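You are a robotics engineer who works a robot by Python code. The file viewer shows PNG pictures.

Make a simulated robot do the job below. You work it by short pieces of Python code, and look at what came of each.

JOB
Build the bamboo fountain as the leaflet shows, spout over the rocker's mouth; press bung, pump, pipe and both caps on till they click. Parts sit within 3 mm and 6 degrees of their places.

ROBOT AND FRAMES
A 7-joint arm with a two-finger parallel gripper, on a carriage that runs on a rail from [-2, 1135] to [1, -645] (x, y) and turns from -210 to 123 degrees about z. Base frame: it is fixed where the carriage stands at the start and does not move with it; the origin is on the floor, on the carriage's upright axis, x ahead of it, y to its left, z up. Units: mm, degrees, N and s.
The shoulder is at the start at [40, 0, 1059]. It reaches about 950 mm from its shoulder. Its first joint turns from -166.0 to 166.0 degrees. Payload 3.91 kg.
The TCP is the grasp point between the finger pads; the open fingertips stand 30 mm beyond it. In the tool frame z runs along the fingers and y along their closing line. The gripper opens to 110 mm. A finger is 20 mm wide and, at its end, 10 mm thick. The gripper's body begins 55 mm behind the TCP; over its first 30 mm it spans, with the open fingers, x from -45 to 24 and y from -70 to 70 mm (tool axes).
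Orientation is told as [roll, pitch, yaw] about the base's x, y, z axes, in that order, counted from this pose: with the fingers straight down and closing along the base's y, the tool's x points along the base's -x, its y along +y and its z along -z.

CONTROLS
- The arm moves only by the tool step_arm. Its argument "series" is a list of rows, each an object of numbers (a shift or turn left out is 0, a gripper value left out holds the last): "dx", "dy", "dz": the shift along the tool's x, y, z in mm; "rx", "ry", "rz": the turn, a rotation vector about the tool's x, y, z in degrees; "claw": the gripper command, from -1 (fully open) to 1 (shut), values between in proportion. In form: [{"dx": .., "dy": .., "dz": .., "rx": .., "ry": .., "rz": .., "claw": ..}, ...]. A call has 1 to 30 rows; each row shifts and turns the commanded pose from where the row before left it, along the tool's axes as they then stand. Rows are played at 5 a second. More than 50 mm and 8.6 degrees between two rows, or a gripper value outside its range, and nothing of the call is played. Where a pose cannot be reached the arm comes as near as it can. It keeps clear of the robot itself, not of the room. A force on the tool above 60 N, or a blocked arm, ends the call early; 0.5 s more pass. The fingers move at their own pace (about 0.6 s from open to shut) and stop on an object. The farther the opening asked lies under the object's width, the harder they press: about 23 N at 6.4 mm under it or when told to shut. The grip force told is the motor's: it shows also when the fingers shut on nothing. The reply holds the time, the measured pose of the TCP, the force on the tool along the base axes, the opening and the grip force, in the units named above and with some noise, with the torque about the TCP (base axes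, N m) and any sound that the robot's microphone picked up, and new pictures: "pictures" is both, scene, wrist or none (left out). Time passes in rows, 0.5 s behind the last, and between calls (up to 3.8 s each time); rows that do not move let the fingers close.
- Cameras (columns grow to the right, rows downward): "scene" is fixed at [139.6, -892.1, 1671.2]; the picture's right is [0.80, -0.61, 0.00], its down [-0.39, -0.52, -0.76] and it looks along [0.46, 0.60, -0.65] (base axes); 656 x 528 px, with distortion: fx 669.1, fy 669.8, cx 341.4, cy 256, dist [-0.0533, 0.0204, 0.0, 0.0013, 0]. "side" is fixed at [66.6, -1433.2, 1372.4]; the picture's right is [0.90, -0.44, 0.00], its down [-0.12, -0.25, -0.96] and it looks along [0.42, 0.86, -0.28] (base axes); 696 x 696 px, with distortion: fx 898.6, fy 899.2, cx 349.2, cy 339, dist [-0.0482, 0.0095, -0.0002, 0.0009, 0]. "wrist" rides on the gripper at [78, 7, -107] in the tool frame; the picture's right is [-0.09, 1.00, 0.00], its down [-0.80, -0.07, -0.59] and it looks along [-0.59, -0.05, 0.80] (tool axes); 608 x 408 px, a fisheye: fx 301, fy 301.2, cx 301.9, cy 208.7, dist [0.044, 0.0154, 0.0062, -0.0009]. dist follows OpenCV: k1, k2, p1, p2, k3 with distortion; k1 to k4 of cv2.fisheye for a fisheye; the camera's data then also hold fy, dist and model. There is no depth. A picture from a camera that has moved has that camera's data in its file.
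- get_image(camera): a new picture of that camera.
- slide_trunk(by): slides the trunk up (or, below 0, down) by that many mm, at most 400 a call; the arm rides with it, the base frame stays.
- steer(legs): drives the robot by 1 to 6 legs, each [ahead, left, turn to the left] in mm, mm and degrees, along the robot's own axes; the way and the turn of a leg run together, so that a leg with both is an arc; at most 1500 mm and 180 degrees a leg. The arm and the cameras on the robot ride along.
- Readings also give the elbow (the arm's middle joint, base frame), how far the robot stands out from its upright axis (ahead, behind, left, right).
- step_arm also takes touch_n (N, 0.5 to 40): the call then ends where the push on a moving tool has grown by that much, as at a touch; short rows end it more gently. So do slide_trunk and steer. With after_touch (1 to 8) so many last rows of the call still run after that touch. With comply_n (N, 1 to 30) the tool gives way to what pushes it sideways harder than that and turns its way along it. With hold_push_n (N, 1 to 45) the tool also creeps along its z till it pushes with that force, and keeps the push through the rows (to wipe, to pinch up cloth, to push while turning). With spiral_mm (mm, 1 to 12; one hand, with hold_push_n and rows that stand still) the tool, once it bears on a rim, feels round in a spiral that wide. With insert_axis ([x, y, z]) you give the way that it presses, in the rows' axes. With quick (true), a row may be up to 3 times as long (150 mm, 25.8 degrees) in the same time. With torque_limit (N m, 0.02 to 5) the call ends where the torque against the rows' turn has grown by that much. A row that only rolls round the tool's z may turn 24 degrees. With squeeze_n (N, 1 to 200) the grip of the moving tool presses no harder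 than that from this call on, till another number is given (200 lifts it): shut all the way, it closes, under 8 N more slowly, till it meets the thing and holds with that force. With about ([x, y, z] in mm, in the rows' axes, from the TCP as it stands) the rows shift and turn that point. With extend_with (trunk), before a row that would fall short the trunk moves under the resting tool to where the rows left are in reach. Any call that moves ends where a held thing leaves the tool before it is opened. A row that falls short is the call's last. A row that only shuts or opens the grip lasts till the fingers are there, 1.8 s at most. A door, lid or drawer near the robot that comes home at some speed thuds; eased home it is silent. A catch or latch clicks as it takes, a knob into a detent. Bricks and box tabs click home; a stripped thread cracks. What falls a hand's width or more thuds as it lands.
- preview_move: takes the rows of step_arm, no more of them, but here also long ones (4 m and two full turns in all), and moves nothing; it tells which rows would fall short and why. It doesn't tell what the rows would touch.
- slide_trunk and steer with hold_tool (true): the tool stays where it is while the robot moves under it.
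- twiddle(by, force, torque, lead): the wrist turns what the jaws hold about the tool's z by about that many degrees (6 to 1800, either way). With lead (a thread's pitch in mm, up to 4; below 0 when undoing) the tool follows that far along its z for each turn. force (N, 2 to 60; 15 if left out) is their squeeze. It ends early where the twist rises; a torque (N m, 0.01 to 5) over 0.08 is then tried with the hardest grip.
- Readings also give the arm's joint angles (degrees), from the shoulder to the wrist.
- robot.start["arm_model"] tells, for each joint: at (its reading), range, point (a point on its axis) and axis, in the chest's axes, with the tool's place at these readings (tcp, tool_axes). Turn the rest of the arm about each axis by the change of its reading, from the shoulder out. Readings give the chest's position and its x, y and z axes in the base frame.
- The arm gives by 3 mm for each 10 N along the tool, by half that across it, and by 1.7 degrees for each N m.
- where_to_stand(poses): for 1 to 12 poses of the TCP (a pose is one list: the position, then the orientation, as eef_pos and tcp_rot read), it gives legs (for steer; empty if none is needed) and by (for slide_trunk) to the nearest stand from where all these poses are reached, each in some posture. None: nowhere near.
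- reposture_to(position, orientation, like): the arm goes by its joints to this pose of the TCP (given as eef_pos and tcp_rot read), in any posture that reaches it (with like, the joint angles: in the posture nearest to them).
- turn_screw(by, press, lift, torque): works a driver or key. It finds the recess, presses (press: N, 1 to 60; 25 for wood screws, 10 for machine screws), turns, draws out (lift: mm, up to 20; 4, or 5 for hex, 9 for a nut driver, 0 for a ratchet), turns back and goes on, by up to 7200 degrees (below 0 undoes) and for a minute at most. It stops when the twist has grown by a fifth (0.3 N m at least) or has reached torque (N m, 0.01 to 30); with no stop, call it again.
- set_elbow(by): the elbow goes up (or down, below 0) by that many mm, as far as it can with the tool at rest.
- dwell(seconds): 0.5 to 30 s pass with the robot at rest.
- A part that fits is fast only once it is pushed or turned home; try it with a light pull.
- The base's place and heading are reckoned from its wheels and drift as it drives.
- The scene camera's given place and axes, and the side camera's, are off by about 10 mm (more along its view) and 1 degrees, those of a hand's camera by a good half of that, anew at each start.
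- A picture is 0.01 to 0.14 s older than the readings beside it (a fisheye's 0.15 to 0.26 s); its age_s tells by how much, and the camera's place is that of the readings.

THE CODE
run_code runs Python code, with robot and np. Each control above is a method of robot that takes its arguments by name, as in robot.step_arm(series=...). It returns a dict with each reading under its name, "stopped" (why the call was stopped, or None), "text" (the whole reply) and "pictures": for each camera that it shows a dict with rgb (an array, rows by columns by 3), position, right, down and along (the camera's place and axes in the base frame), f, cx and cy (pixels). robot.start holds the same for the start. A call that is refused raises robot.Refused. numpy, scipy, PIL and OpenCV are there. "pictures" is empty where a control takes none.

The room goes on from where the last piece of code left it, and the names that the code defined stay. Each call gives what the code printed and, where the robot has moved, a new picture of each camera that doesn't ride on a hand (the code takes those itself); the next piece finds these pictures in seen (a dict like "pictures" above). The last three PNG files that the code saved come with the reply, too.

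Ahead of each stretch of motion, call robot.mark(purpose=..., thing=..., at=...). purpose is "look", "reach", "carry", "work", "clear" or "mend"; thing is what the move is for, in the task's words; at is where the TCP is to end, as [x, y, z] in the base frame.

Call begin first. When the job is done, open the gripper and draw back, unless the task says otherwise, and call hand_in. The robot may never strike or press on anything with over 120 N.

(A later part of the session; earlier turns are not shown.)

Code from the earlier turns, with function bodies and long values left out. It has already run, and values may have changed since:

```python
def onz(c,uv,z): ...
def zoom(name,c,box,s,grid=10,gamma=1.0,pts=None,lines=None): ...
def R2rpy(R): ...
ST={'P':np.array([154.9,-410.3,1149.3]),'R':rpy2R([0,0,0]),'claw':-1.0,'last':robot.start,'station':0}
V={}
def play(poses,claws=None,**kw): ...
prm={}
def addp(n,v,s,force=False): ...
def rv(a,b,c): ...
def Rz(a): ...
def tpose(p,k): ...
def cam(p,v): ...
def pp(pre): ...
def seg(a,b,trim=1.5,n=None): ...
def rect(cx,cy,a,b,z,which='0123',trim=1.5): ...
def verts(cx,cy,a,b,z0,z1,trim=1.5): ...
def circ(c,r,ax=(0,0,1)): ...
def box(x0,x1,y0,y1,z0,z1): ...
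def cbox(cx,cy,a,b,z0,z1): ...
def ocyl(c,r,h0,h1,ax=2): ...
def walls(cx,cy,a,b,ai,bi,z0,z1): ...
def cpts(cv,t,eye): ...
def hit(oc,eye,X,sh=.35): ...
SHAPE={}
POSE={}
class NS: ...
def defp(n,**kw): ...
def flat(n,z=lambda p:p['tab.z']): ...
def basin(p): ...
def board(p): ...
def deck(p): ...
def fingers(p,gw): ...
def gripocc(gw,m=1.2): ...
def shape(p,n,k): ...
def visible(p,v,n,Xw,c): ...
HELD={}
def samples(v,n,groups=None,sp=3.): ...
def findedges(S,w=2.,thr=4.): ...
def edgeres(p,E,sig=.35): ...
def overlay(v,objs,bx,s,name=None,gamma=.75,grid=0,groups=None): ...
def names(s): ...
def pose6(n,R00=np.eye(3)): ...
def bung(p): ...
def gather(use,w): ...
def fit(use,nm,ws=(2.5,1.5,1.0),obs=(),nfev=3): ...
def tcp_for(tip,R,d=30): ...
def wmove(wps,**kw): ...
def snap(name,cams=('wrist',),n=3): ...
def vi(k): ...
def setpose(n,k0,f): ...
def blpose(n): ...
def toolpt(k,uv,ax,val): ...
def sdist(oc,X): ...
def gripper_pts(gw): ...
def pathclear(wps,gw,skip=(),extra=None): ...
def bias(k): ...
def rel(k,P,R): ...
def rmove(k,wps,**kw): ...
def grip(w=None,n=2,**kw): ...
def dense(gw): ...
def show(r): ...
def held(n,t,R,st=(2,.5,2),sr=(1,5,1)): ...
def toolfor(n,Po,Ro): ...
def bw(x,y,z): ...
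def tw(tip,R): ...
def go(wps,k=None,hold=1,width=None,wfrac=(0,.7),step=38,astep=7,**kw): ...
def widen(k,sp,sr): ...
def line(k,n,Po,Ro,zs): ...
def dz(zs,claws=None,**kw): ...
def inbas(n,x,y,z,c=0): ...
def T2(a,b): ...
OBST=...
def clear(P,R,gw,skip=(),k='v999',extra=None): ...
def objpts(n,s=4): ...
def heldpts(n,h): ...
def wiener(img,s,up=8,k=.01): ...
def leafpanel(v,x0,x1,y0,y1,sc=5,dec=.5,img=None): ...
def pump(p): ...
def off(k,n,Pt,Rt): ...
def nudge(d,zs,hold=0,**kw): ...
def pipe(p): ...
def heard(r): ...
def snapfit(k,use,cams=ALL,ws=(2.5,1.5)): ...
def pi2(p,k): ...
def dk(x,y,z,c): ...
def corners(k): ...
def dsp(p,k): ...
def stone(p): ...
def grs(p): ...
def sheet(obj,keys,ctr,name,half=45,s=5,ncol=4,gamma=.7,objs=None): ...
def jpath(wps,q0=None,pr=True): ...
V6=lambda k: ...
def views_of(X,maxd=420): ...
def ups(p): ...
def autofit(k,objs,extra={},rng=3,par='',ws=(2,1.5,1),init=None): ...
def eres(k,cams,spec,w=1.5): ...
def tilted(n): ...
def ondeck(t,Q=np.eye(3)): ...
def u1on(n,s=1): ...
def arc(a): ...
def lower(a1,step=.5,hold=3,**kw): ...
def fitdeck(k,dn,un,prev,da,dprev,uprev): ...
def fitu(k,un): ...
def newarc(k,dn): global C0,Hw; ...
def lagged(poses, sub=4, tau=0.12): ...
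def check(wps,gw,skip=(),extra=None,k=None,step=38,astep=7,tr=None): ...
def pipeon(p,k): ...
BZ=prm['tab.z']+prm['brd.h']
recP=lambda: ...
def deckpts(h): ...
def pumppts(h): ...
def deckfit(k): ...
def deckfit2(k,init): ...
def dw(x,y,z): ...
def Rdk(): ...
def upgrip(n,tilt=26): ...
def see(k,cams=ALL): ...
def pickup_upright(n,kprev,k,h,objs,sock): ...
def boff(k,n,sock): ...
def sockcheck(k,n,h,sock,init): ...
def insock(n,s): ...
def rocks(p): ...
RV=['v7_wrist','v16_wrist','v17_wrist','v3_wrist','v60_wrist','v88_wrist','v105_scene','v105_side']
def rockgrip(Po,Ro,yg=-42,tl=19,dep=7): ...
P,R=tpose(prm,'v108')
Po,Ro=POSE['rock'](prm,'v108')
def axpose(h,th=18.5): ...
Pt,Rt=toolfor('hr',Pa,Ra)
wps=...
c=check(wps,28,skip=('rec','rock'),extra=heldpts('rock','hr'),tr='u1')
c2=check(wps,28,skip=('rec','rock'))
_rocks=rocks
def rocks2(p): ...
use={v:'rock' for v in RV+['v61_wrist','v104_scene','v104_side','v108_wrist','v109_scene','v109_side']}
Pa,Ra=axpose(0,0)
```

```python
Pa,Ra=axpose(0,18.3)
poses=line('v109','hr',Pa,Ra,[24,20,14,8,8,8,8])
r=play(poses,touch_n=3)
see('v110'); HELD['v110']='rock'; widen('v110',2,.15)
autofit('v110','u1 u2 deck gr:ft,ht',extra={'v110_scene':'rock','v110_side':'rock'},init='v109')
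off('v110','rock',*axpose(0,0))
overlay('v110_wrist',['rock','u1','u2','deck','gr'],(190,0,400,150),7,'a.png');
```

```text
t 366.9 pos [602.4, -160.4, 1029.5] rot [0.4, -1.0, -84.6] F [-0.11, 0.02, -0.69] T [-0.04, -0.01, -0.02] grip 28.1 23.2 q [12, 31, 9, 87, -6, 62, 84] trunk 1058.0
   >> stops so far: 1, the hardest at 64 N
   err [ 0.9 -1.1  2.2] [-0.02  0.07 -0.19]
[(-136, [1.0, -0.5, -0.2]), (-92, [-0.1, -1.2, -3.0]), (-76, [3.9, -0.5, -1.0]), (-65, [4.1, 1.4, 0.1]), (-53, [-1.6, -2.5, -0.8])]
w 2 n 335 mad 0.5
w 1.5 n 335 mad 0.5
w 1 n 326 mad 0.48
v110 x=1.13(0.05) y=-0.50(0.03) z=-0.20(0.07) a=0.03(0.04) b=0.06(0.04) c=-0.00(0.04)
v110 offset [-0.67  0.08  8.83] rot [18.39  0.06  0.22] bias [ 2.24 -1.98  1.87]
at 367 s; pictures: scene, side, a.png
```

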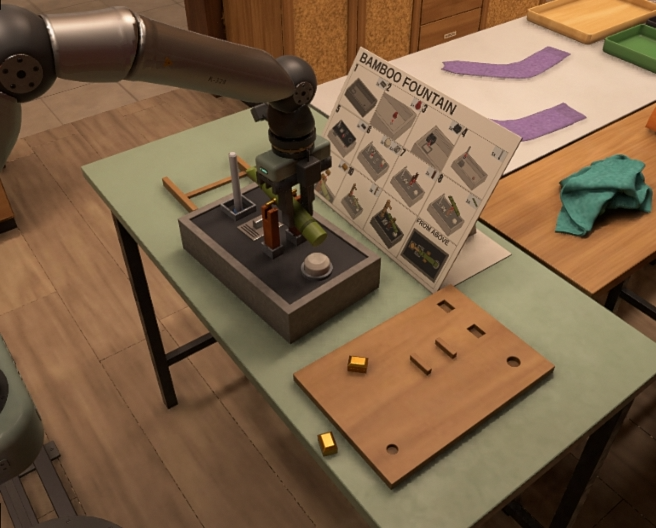

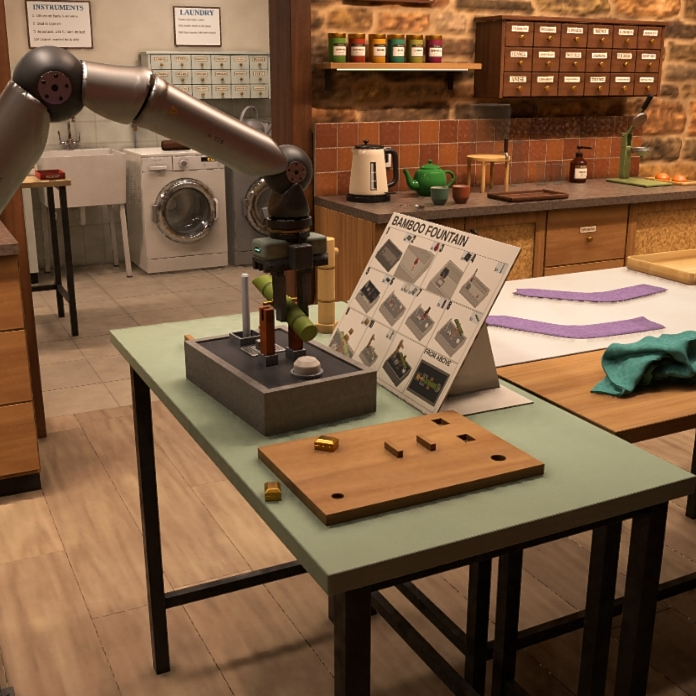

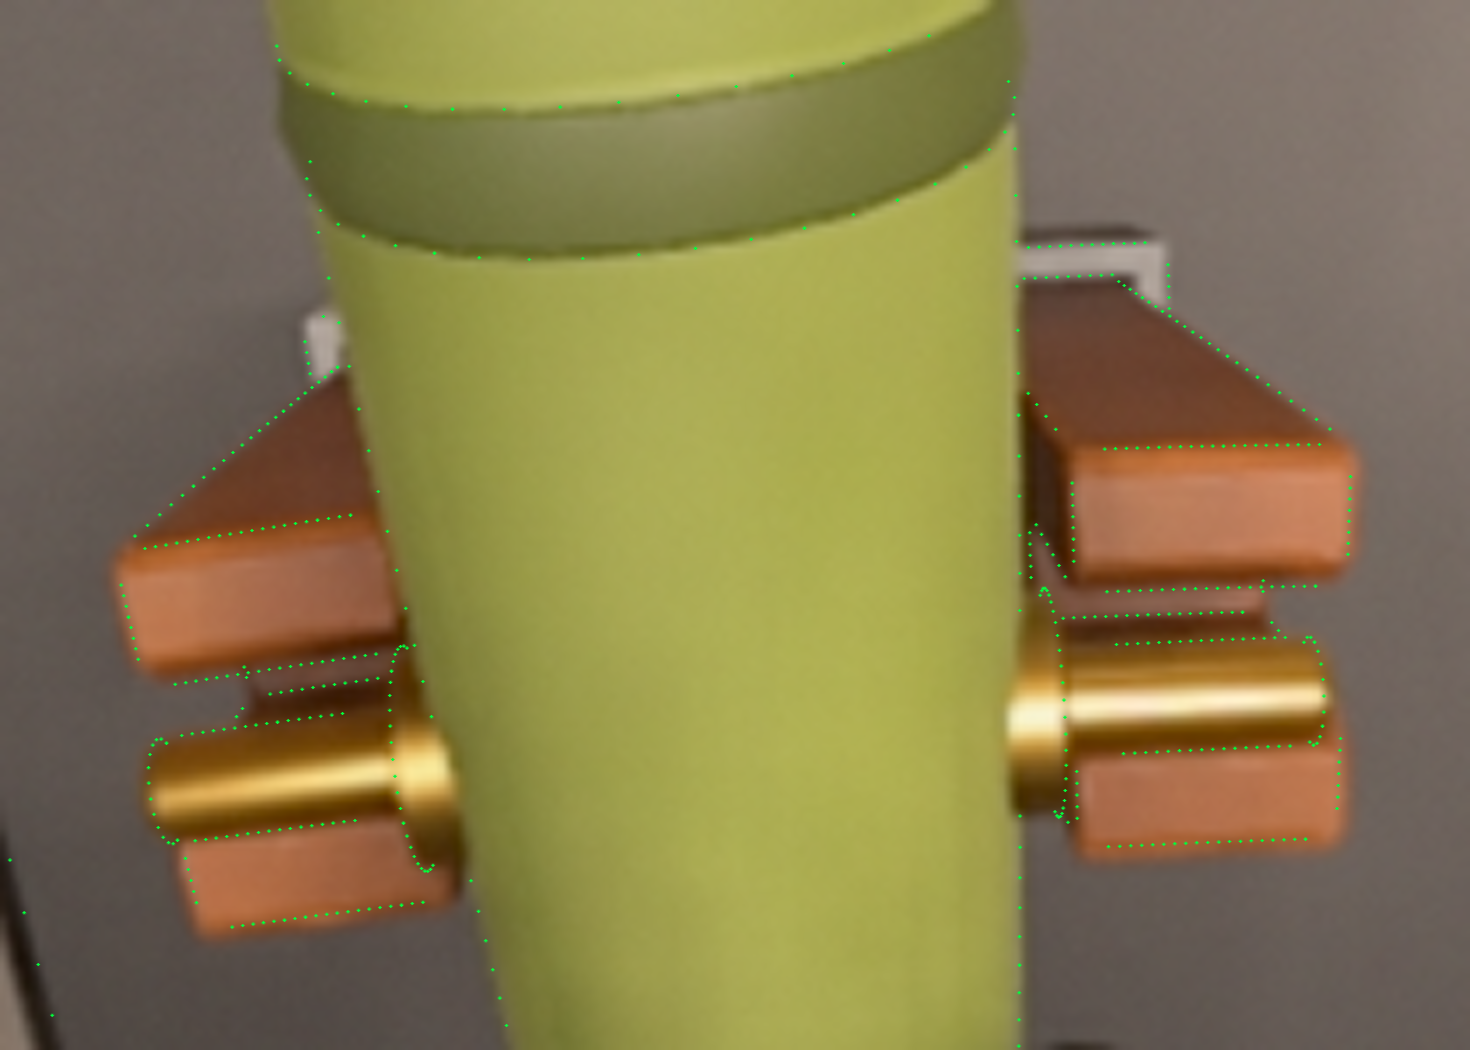

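```python
r=nudge((0.55,0),[-2,-4,-6,-8,-10,-14,-18,-22,-25,-27,-28.5,-30],touch_n=2.5); print(r['stopped'])
see('v111'); HELD['v111']='rock'; widen('v111',2,.15)
autofit('v111','u1 u2 deck gr:ft,ht',extra={'v111_scene':'rock','v111_side':'rock'},init='v110')
off('v111','rock',*axpose(0,0))
overlay('v111_wrist',['rock','u1','u2','deck','gr'],(190,0,420,170),6,'a.png');
sheet('rock',['v111_scene','v111_side'],dw(0,-50,60),'b.png',half=60,s=6,ncol=2,objs=['rock','stone'])
```

```text
t 369.9 pos [603.8, -159.8, 1003.2] rot [0.4, -1.0, -84.6] F [0.8, -1.0, 0.1] T [0.0, 0.01, -0.03] grip 28.1 23.0 q [11, 32, 9, 88, -7, 59, 84] trunk 1058.0
   >> stops so far: 1, the hardest at 64 N
   >> stopped in row 12: the force on the tool changed by as much as was asked; the commanded pose now lies on the row's line, as far along as the tool got
stopped in row 12: the force on the tool changed by as much as was asked; the commanded pose now lies on the row's line, as far along as the tool got
[(-156, [1.2, -1.3, -0.6]), (-99, [3.4, -3.4, -3.8]), (-70, [-0.9, -3.3, -2.4]), (-55, [3.3, 0.4, 2.0]), (-43, [-0.7, 1.2, -0.1])]
w 2 n 376 mad 0.56
w 1.5 n 366 mad 0.55
w 1 n 338 mad 0.5
v111 x=1.23(0.03) y=-1.20(0.02) z=-0.30(0.06) a=-0.11(0.03) b=0.02(0.03) c=-0.00(0.04)
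v111 offset [  0.32   0.33 -17.74] rot [18.28  0.07  0.24] bias [ 0.88 -1.1  -0.47]
at 370 s; pictures: scene, side, a.png, b.png
```

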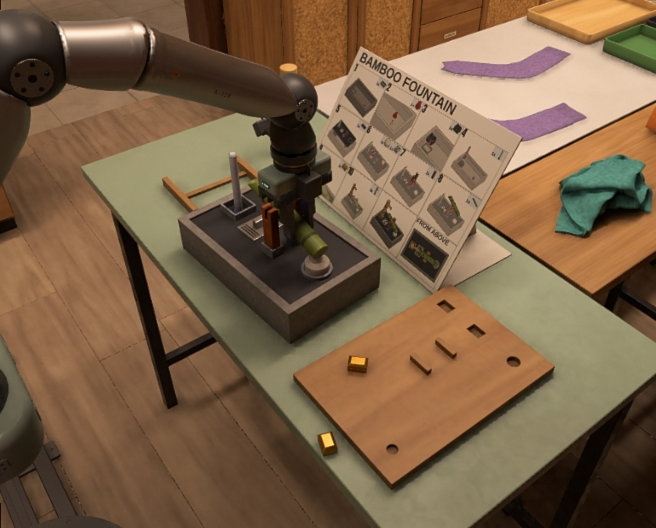

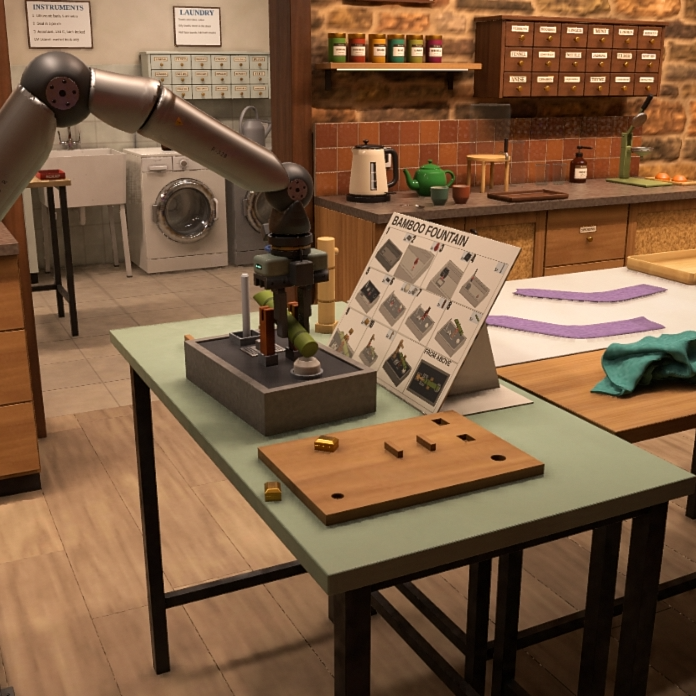

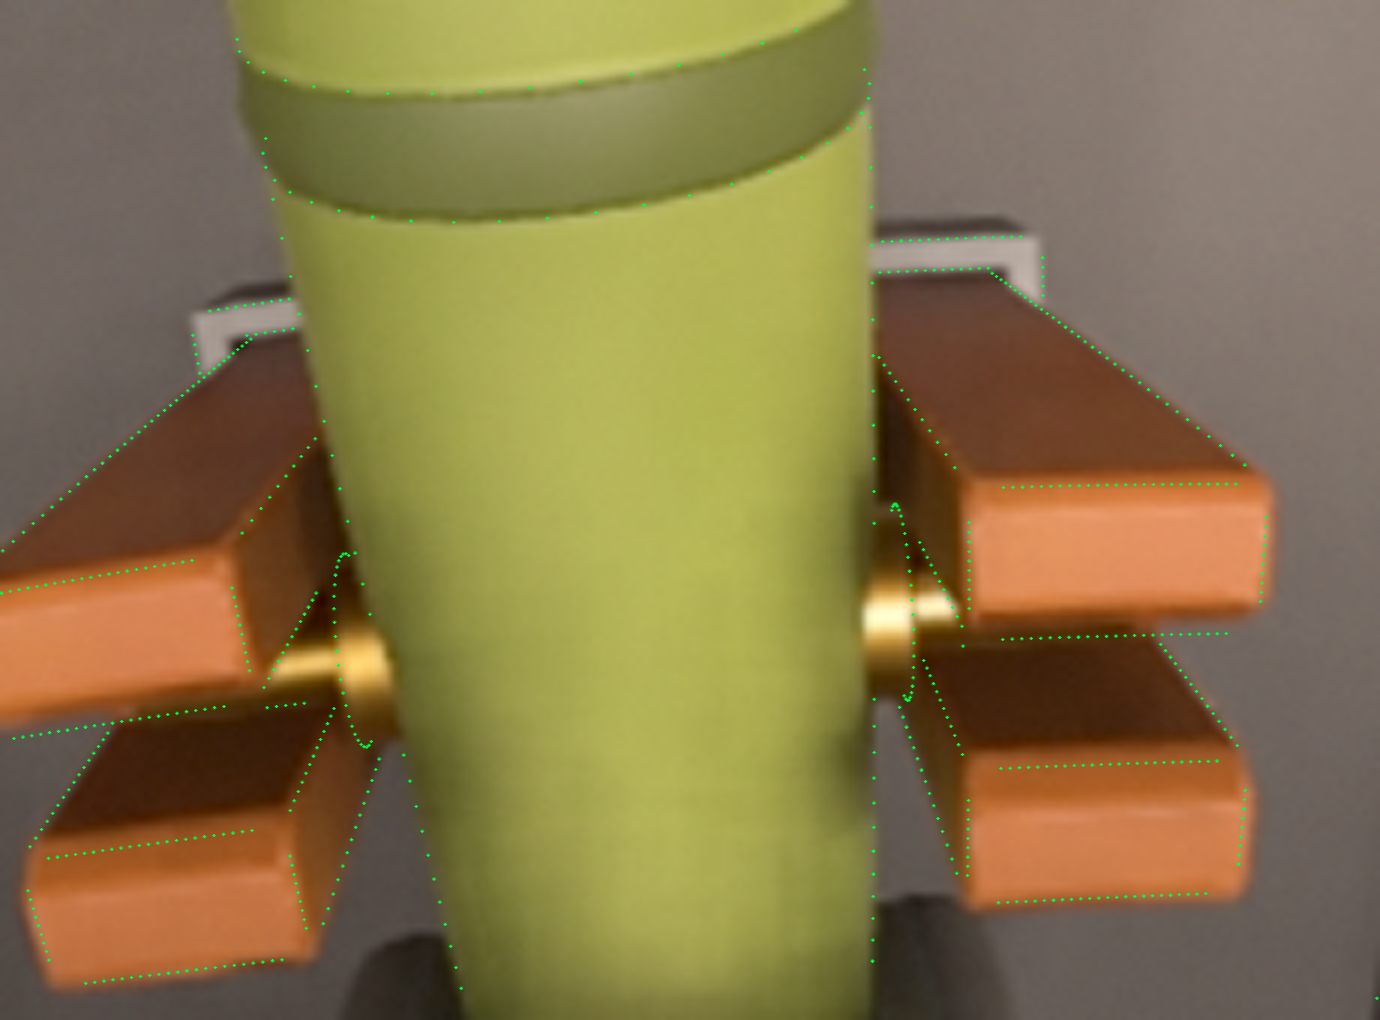

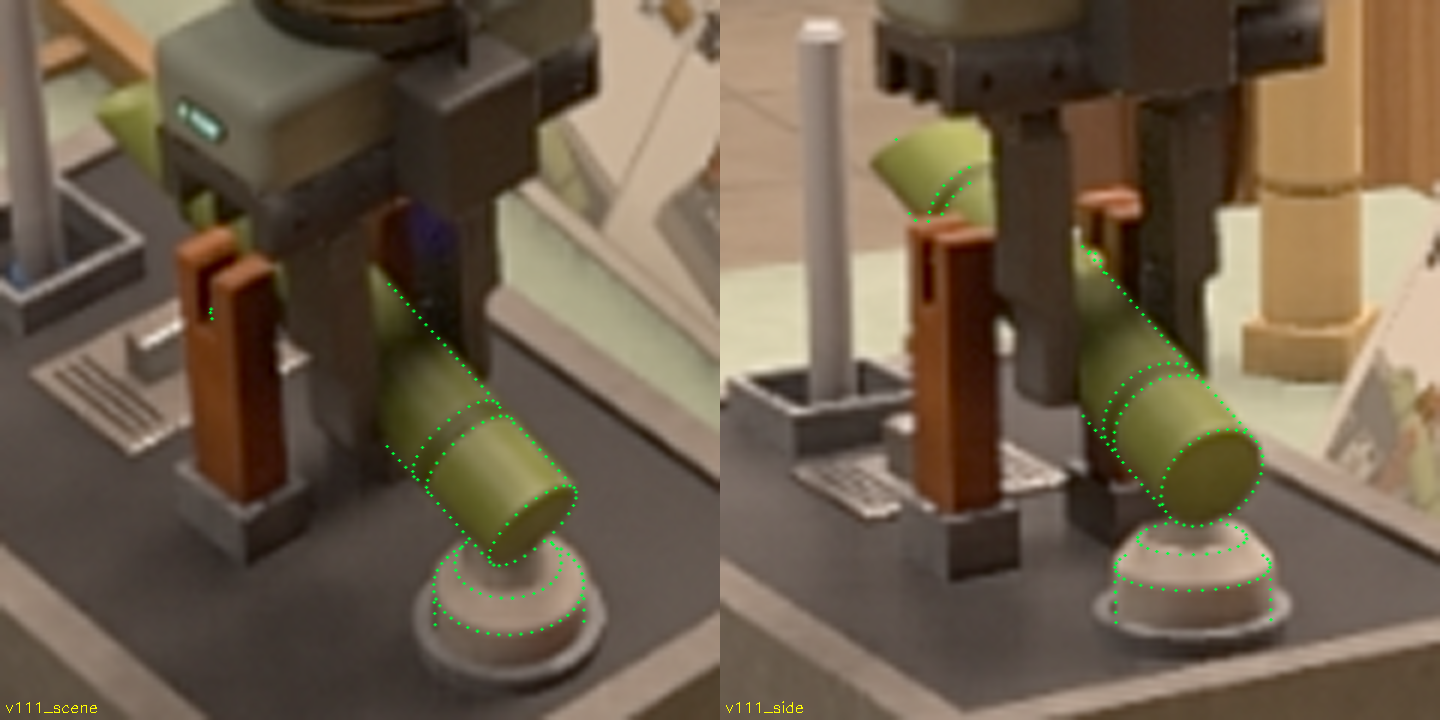

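```python
v1=views_of(np.array([449,-450,860.]),420); v2=views_of(np.array([561,-373,876.]),420); print(v1); print(v2)
k1=[v[0] for v in sorted(v1,key=lambda v:v[2])][:6]; k2=[v[0] for v in sorted(v2,key=lambda v:v[2])][:10]
sheet(None,k1+['v111_scene','v111_side'],[449,-450,858.],'a.png',half=40,s=5,ncol=4)
sheet(None,k2+['v111_scene','v111_side'],[561,-373,874.],'b.png',half=50,s=4,ncol=4)
zoom('c.png',V['v106_wrist'],(150,120,520,275),4,0,1.0);
```

```text
[('v1_wrist', [219.0, 104.0], 410), ('v17_wrist', [513.0, 111.0], 199), ('v49_wrist', [172.0, 137.0], 224), ('v50_wrist', [146.0, 168.0], 191), ('v107_wrist', [31.0, 134.0], 295)]
[('v3_wrist', [498.0, 42.0], 416), ('v10_wrist', [11.0, 256.0], 280), ('v12_wrist', [26.0, 203.0], 293), ('v13_wrist', [47.0, 224.0], 271), ('v14_wrist', [47.0, 224.0], 271), ('v16_wrist', [519.0, 112.0], 146), ('v17_wrist', [359.0, 229.0], 235), ('v44_wrist', [174.0, 258.0], 239), ('v48_wrist', [265.0, 249.0], 353), ('v49_wrist', [291.0, 176.0], 309), ('v50_wrist', [288.0, 201.0], 275), ('v75_wrist', [24.0, 64.0], 284), ('v76_wrist', [18.0, 65.0], 281), ('v88_wrist', [45.0, 56.0], 301), ('v89_wrist', [23.0, 67.0], 282), ('v106_wrist', [38.0, 61.0], 359), ('v107_wrist', [71.0, 11.0], 185), ('v109_wrist', [267.0, 255.0], 394)]
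at 370 s; pictures: a.png, b.png, c.png
```

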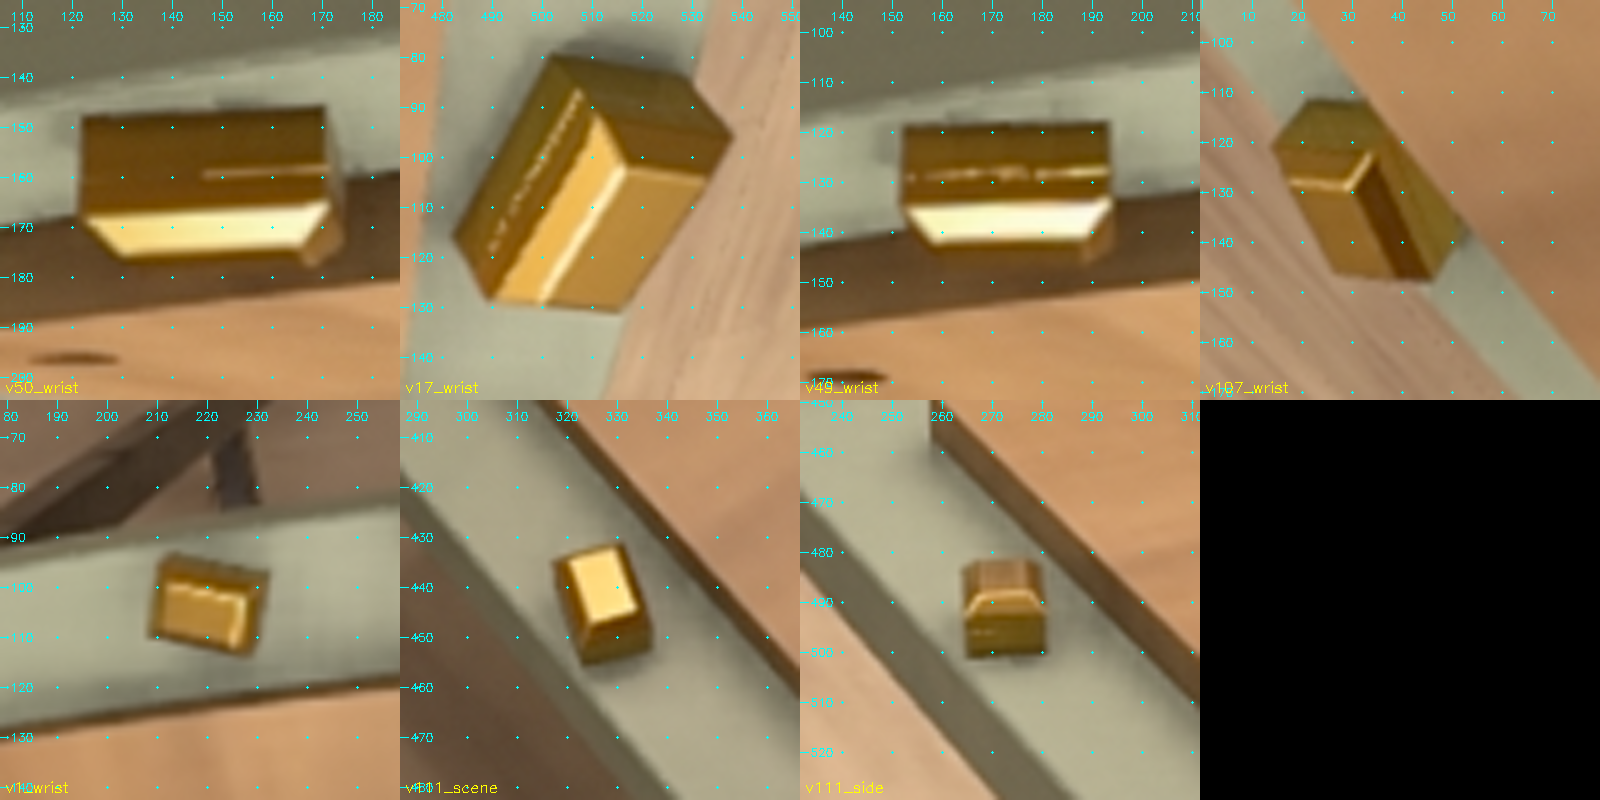

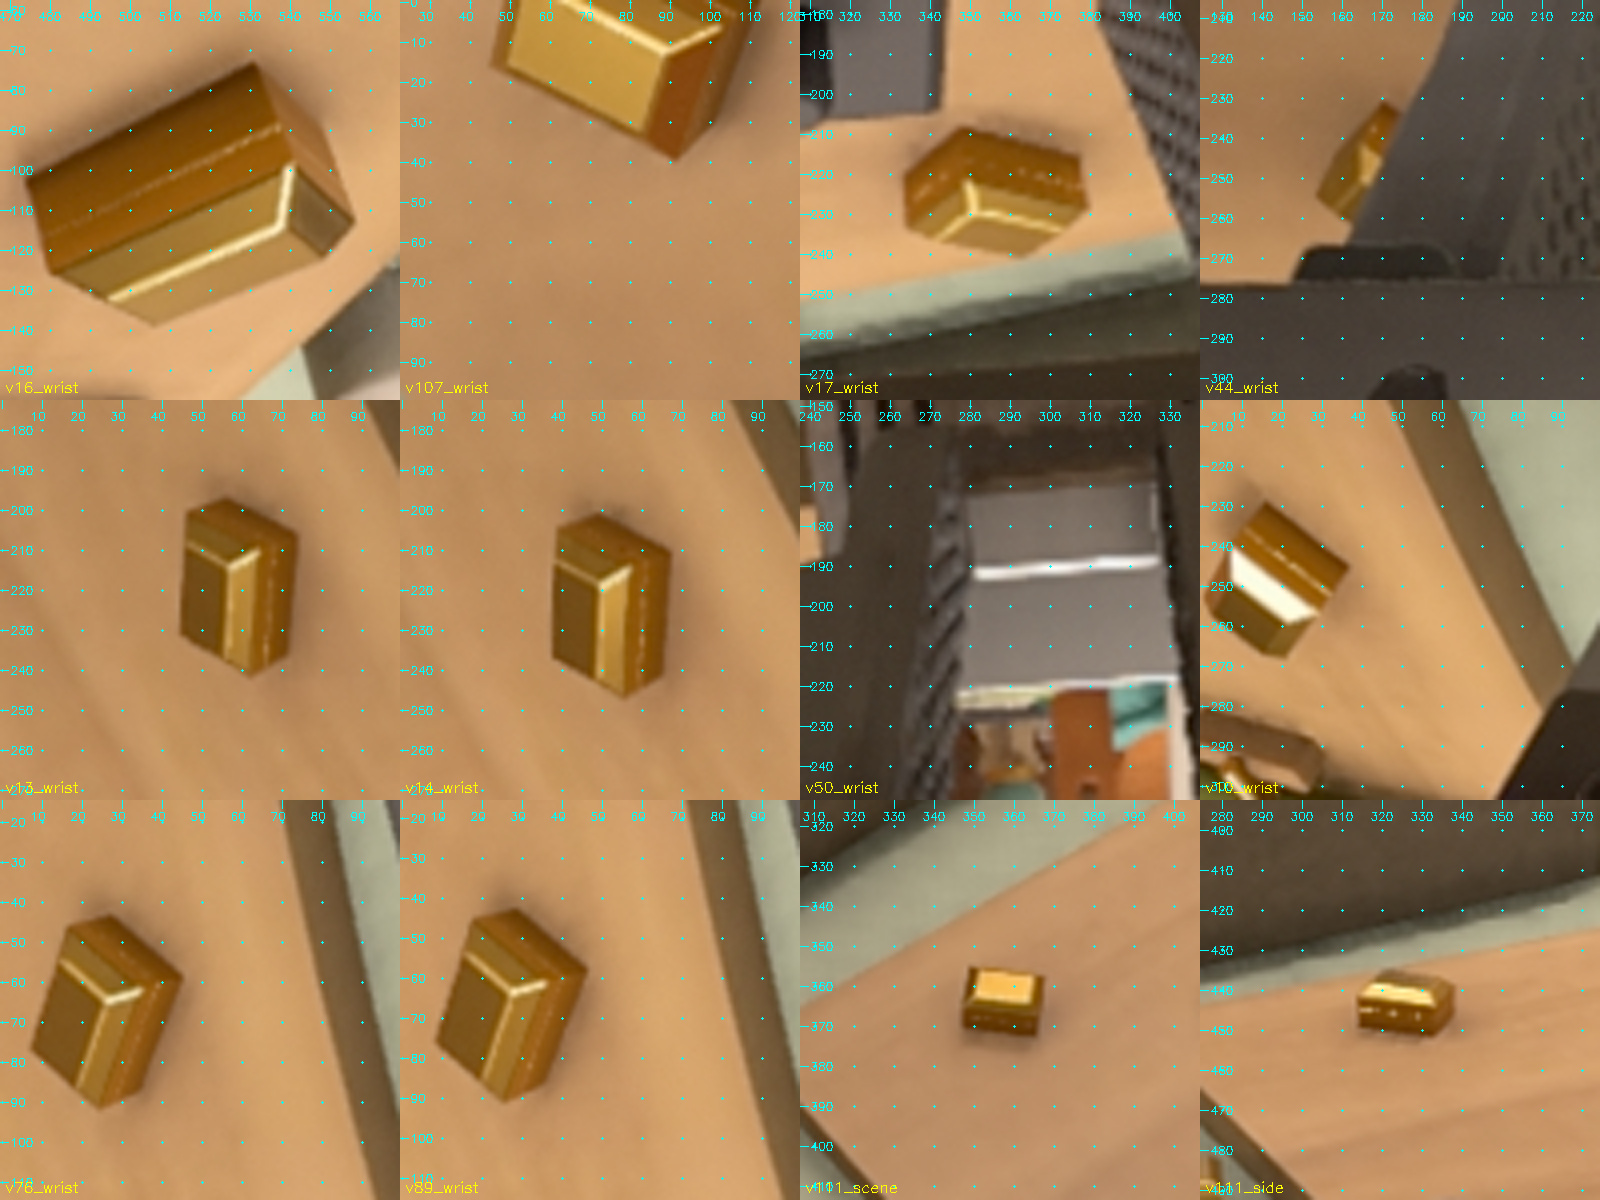

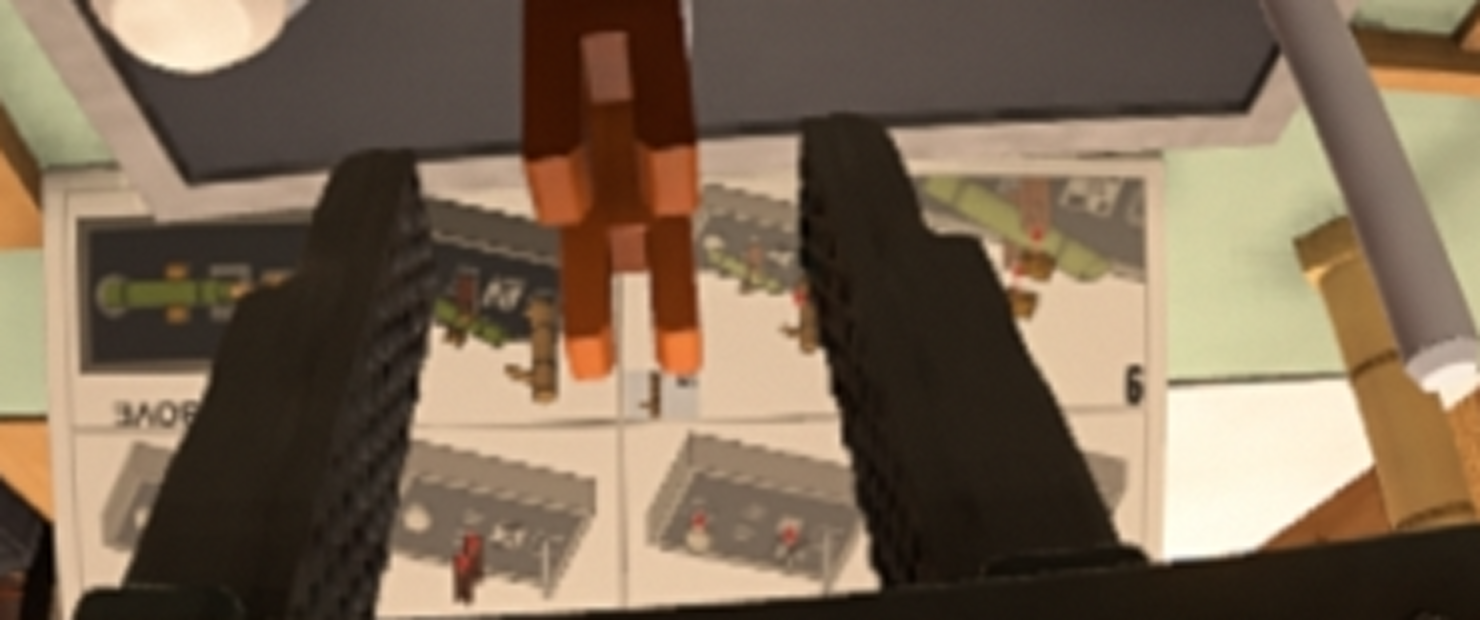

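```python
def caps(p):
    o=NS(p,'cp'); C={}
    C['bot']=rect(0,0,o.a,o.b,0); C['v']=verts(0,0,o.a,o.b,0,o.h1,trim=1); C['sh']=rect(0,0,o.a,o.b,o.h1); C['top']=rect(0,0,o.a-o.c,o.b-o.c,o.h)
    C['hip']=[seg((i*o.a,j*o.b,o.h1),(i*(o.a-o.c),j*(o.b-o.c),o.h),.7) for i in(-1,1) for j in(-1,1)]; C['ln']=rect(0,0,o.a,o.b,o.h0)
    return C,[cbox(0,0,o.a,o.b,0,o.h1),cbox(0,0,o.a-o.c/2-.1,o.b-o.c/2-.1,o.h1,(o.h+o.h1)/2),cbox(0,0,o.a-o.c,o.b-o.c,o.h1,o.h)]
defp('cp',a=(10.8,2),b=(14.8,2),h0=(8,2),h1=(12,2),h=(17,2),c=(3,2))
c=lambda v:cam(prm,v)
for v,pts,z in [('v17_wrist',[(502,79.5),(482.5,116),(529,84)],849.7),('v50_wrist',[(122,148),(171,146)],849.7),('v16_wrist',[(474,102),(531.5,73)],BZ),('v89_wrist',[(29,41.5),(46.5,57),(36,84.5),(17,44)],BZ)]:
    print(v,[onz(c(v),p_,z).round(1).ravel() for p_ in pts])
```

```text
v17_wrist [array([ 454.1, -466.3,  849.7]), array([ 463.4, -439.4,  849.7]), array([ 434.5, -459.3,  849.7])]
v50_wrist [array([ 435.7, -458.8,  849.7]), array([ 445.6, -431.5,  849.7])]
v16_wrist [array([ 567.9, -389.6,  865.1]), array([ 548.1, -368.2,  865.1])]
v89_wrist [array([ 544.2, -370.2,  865.1]), array([ 559.2, -356.3,  865.1]), array([ 578.1, -376.1,  865.1]), array([ 543.3, -384. ,  865.1])]
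at 370 s; pictures: none, as the robot has not moved
```

```python
defp('c1',x=(449,4),y=(-449.2,4),c=(-19.5,5)); defp('c2',x=(562,4),y=(-373,4),c=(43,5))
SHAPE['cap1']=caps; SHAPE['cap2']=caps; POSE['cap1']=flat('c1'); POSE['cap2']=flat('c2',lambda p:BZ)
OBST.pop('cap1',None); OBST.pop('cap2',None)
K1=['v17_wrist','v49_wrist','v50_wrist','v107_wrist','v1_wrist','v111_scene','v111_side']; K2=['v16_wrist','v107_wrist','v17_wrist','v3_wrist','v76_wrist','v89_wrist','v88_wrist','v111_scene','v111_side']
G='bot,v,sh,top,hip'
use={}
for k in K1: use[k]='cap1:'+G
for k in K2: use[k]=use.get(k,'')+' cap2:'+G
fit(use,'c1 c2',ws=(4,3)); fit(use,'c1 c2 cp',ws=(2,1.5,1)); pp('c1 c2 cp')
sheet('cap1',K1,[449,-450,858.],'a.png',half=40,s=5,ncol=4)
sheet('cap2',K2,[561,-373,874.],'b.png',half=50,s=4,ncol=4)
```

```text
w 4 n 866 mad 2.18
w 3 n 854 mad 1.97
w 2 n 791 mad 1.11
w 1.5 n 794 mad 0.99
w 1 n 706 mad 0.83
c1 x=449.58(0.04) y=-449.21(0.04) c=-21.19(0.19)
c2 x=563.17(0.03) y=-372.96(0.03) c=43.68(0.13)
cp a=10.50(0.03) b=14.44(0.02) h0=8.00(2.00) h1=12.30(0.04) h=16.76(0.03) c=3.35(0.04)
at 370 s; pictures: a.png, b.png
```

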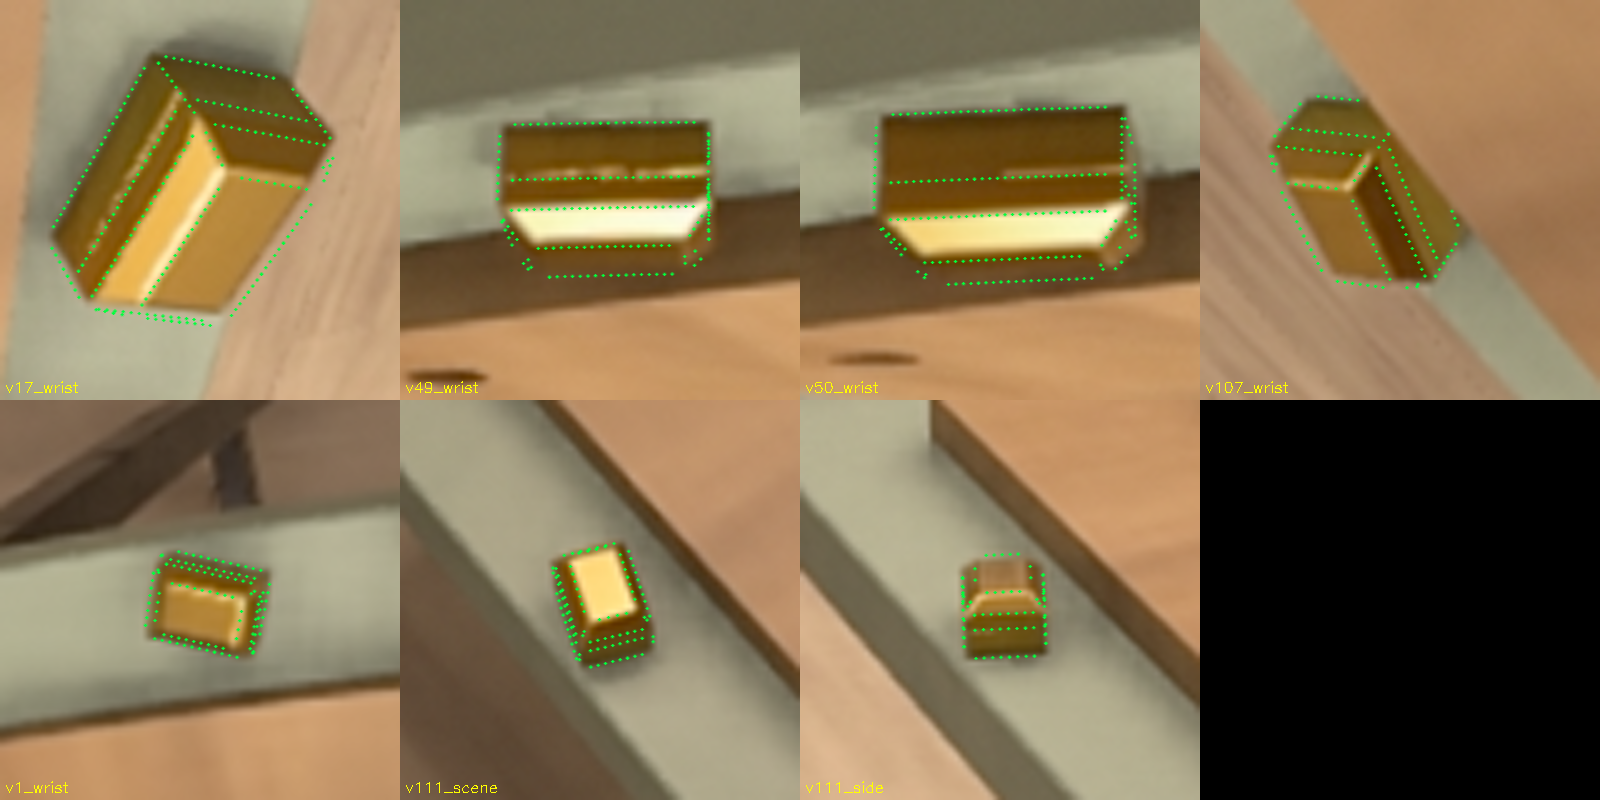

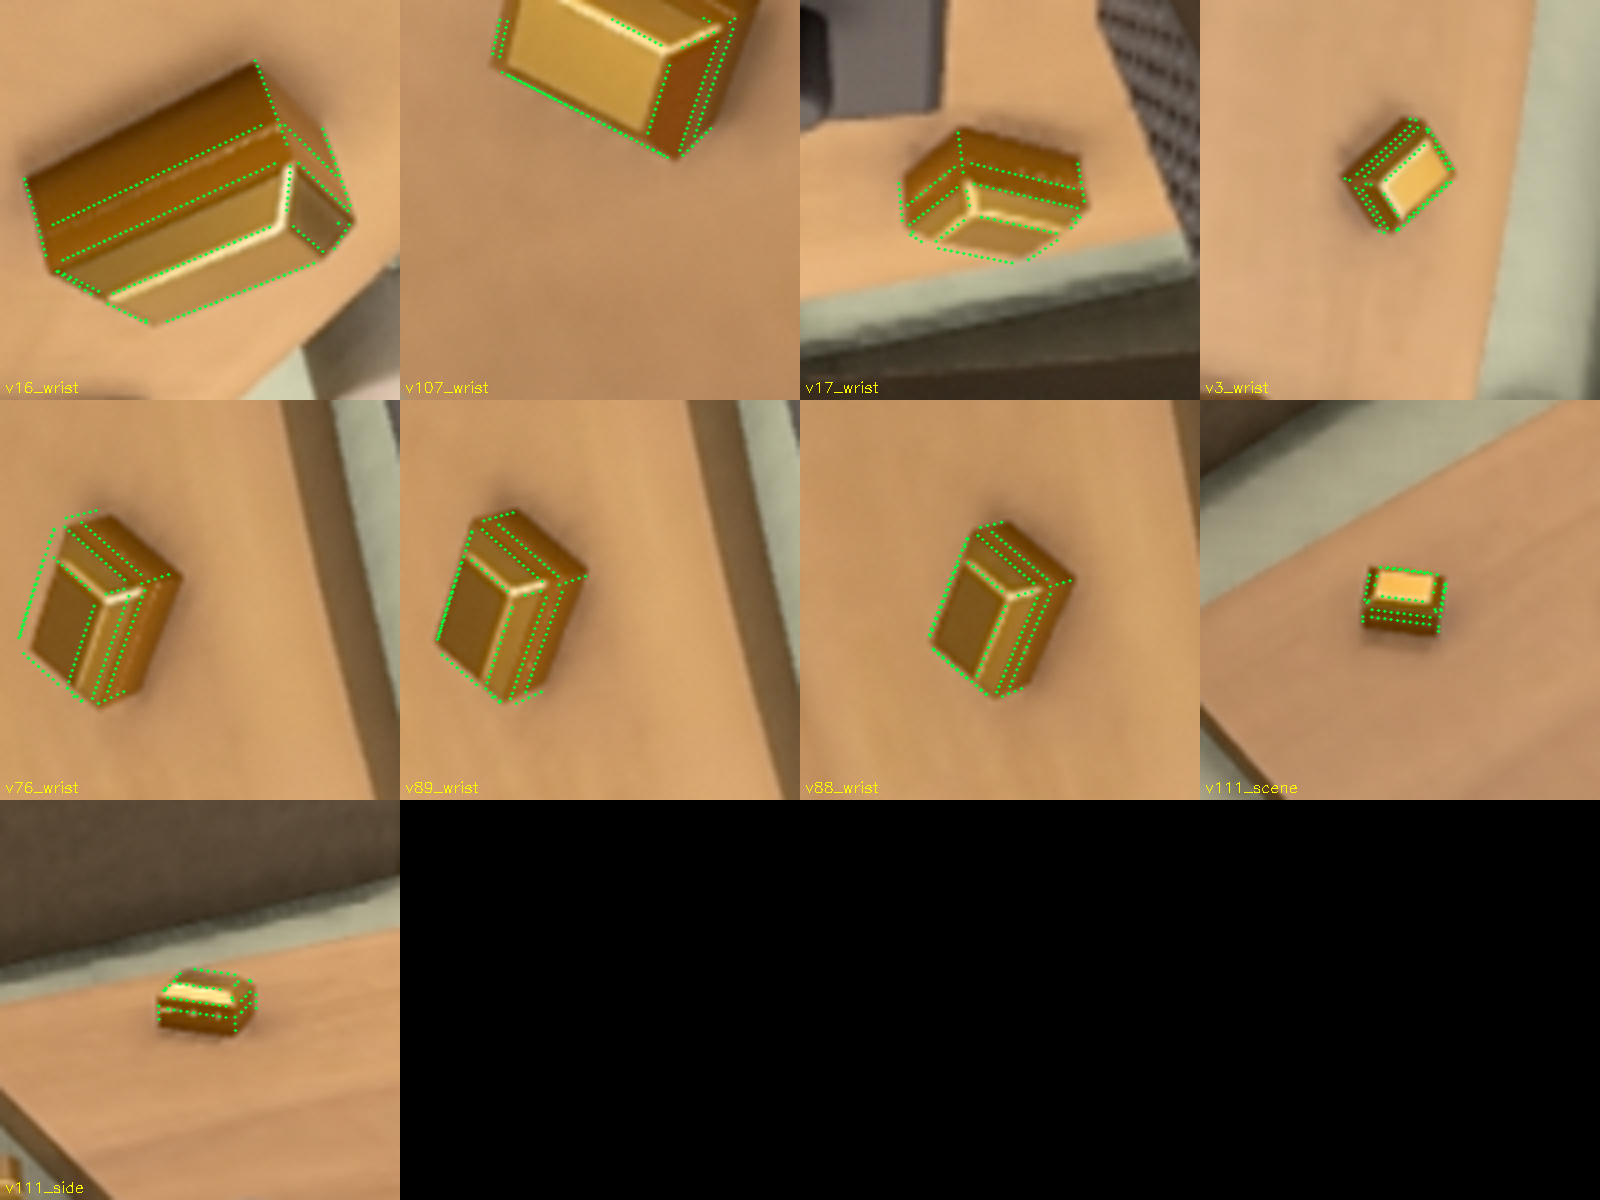

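```python
Po,Ro=POSE['rock'](prm,'v111')
defp('rk1',x=(Po[0],1.5),y=(Po[1],1),z=(Po[2]-.6,1),a=(2,2),b=(0,1),c=(0,1))
_Rr=Ro.copy()
setpose('rock',112,lambda p,k:(np.array([p['rk1.x'],p['rk1.y'],p['rk1.z']]),_Rr@rv(p['rk1.a'],p['rk1.b'],p['rk1.c'])))
P,R=tpose(prm,'v111'); P1=P+[0,-6,55]
c=check([(P1,R)],48,skip=('rec',),tr='rock'); print(c); assert min(c.values())>5
robot.mark(purpose='clear',thing='rocker',at=P1.round().tolist())
r=grip(48,2); print(heard(r))
P0=ST['P'].copy(); Rr=ST['R']
r=play([(P0+np.array([0,-6,55])*f,Rr) for f in (.2,.45,.75,1)],touch_n=4); print(r['stopped'],heard(r))
see('v112'); widen('v112',2,.15)
autofit('v112','u1 u2 deck gr:ft,ht',init='v109')
fit({'v112_wrist':'rock u1 u2 deck','v112_scene':'rock u1 u2','v112_side':'rock u1 u2'},V6('v112')+' rk1 u1s u2s',ws=(3,2,1.5,1)); pp('v112 rk1 u1s u2s')
off('v112','rock',*axpose(0,0))
overlay('v112_wrist',['rock','u1','u2','deck','gr','stone'],(170,0,440,270),4,'a.png');
sheet('rock',['v112_scene','v112_side'],dw(0,-50,60),'b.png',half=60,s=6,ncol=2,objs=['rock','u1','u2'])
```

```text
rock [9, 9, 10, 12, 15, 20, 25, 28, 30, 32, 33, 34]
{'u1': 14.6, 'u2': 14.9, 'rock': 9.1}
t 370.6 pos [603.8, -159.7, 1003.2] rot [0.4, -1.0, -84.6] F [0.07, 0.42, 0.11] T [0.01, 0.0, 0.0] grip 48.3 0.1 q [11, 32, 9, 88, -7, 59, 84] trunk 1058.0
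   >> stops so far: 1, the hardest at 64 N
   err [0.  0.1 0. ] [0. 0. 0.]
[]
t 373.2 pos [603.1, -166.2, 1056.8] rot [0.4, -1.0, -84.6] F [0.6, 0.5, -0.1] T [-0.02, 0.02, 0.0] grip 48.3 0.0 q [12, 29, 9, 84, -6, 66, 82] trunk 1058.0
   >> stops so far: 1, the hardest at 64 N
   err [-0.7 -0.4 -1.4] [0. 0. 0.]
None []
[(-185, [1.9, -1.1, -1.9]), (-106, [2.0, -2.6, -1.7]), (-100, [-0.8, -1.5, -2.6]), (-75, [2.9, -2.3, 1.0]), (-54, [-0.5, 0.9, -3.5])]
w 2 n 256 mad 0.5
w 1.5 n 253 mad 0.5
w 1 n 248 mad 0.48
v112 x=2.03(0.06) y=-1.13(0.04) z=-1.87(0.12) a=0.13(0.03) b=0.07(0.04) c=-0.01(0.04)
w 3 n 774 mad 0.42
w 2 n 749 mad 0.4
w 1.5 n 743 mad 0.4
w 1 n 731 mad 0.39
v112 x=1.98(0.13) y=-1.31(0.16) z=-1.73(0.13) a=0.20(0.08) b=0.05(0.06) c=0.03(0.05)
rk1 x=600.63(0.08) y=-120.61(0.10) z=993.54(0.12) a=2.31(0.09) b=-0.87(0.53) c=-0.04(0.06)
u1s x=0.18(0.23) y=-0.16(0.20) z=2.01(0.17) a=0.26(0.15) b=0.11(0.17) c=-0.40(0.25)
u2s x=0.22(0.22) y=-0.19(0.20) z=2.12(0.16) a=0.26(0.15) b=0.09(0.16) c=0.48(0.25)
v112 offset [  0.43  -0.11 -18.33] rot [20.59 -0.81 -0.11] bias [ 0.92 -1.68 -3.3 ]
at 373 s; pictures: scene, side, a.png, b.png
```

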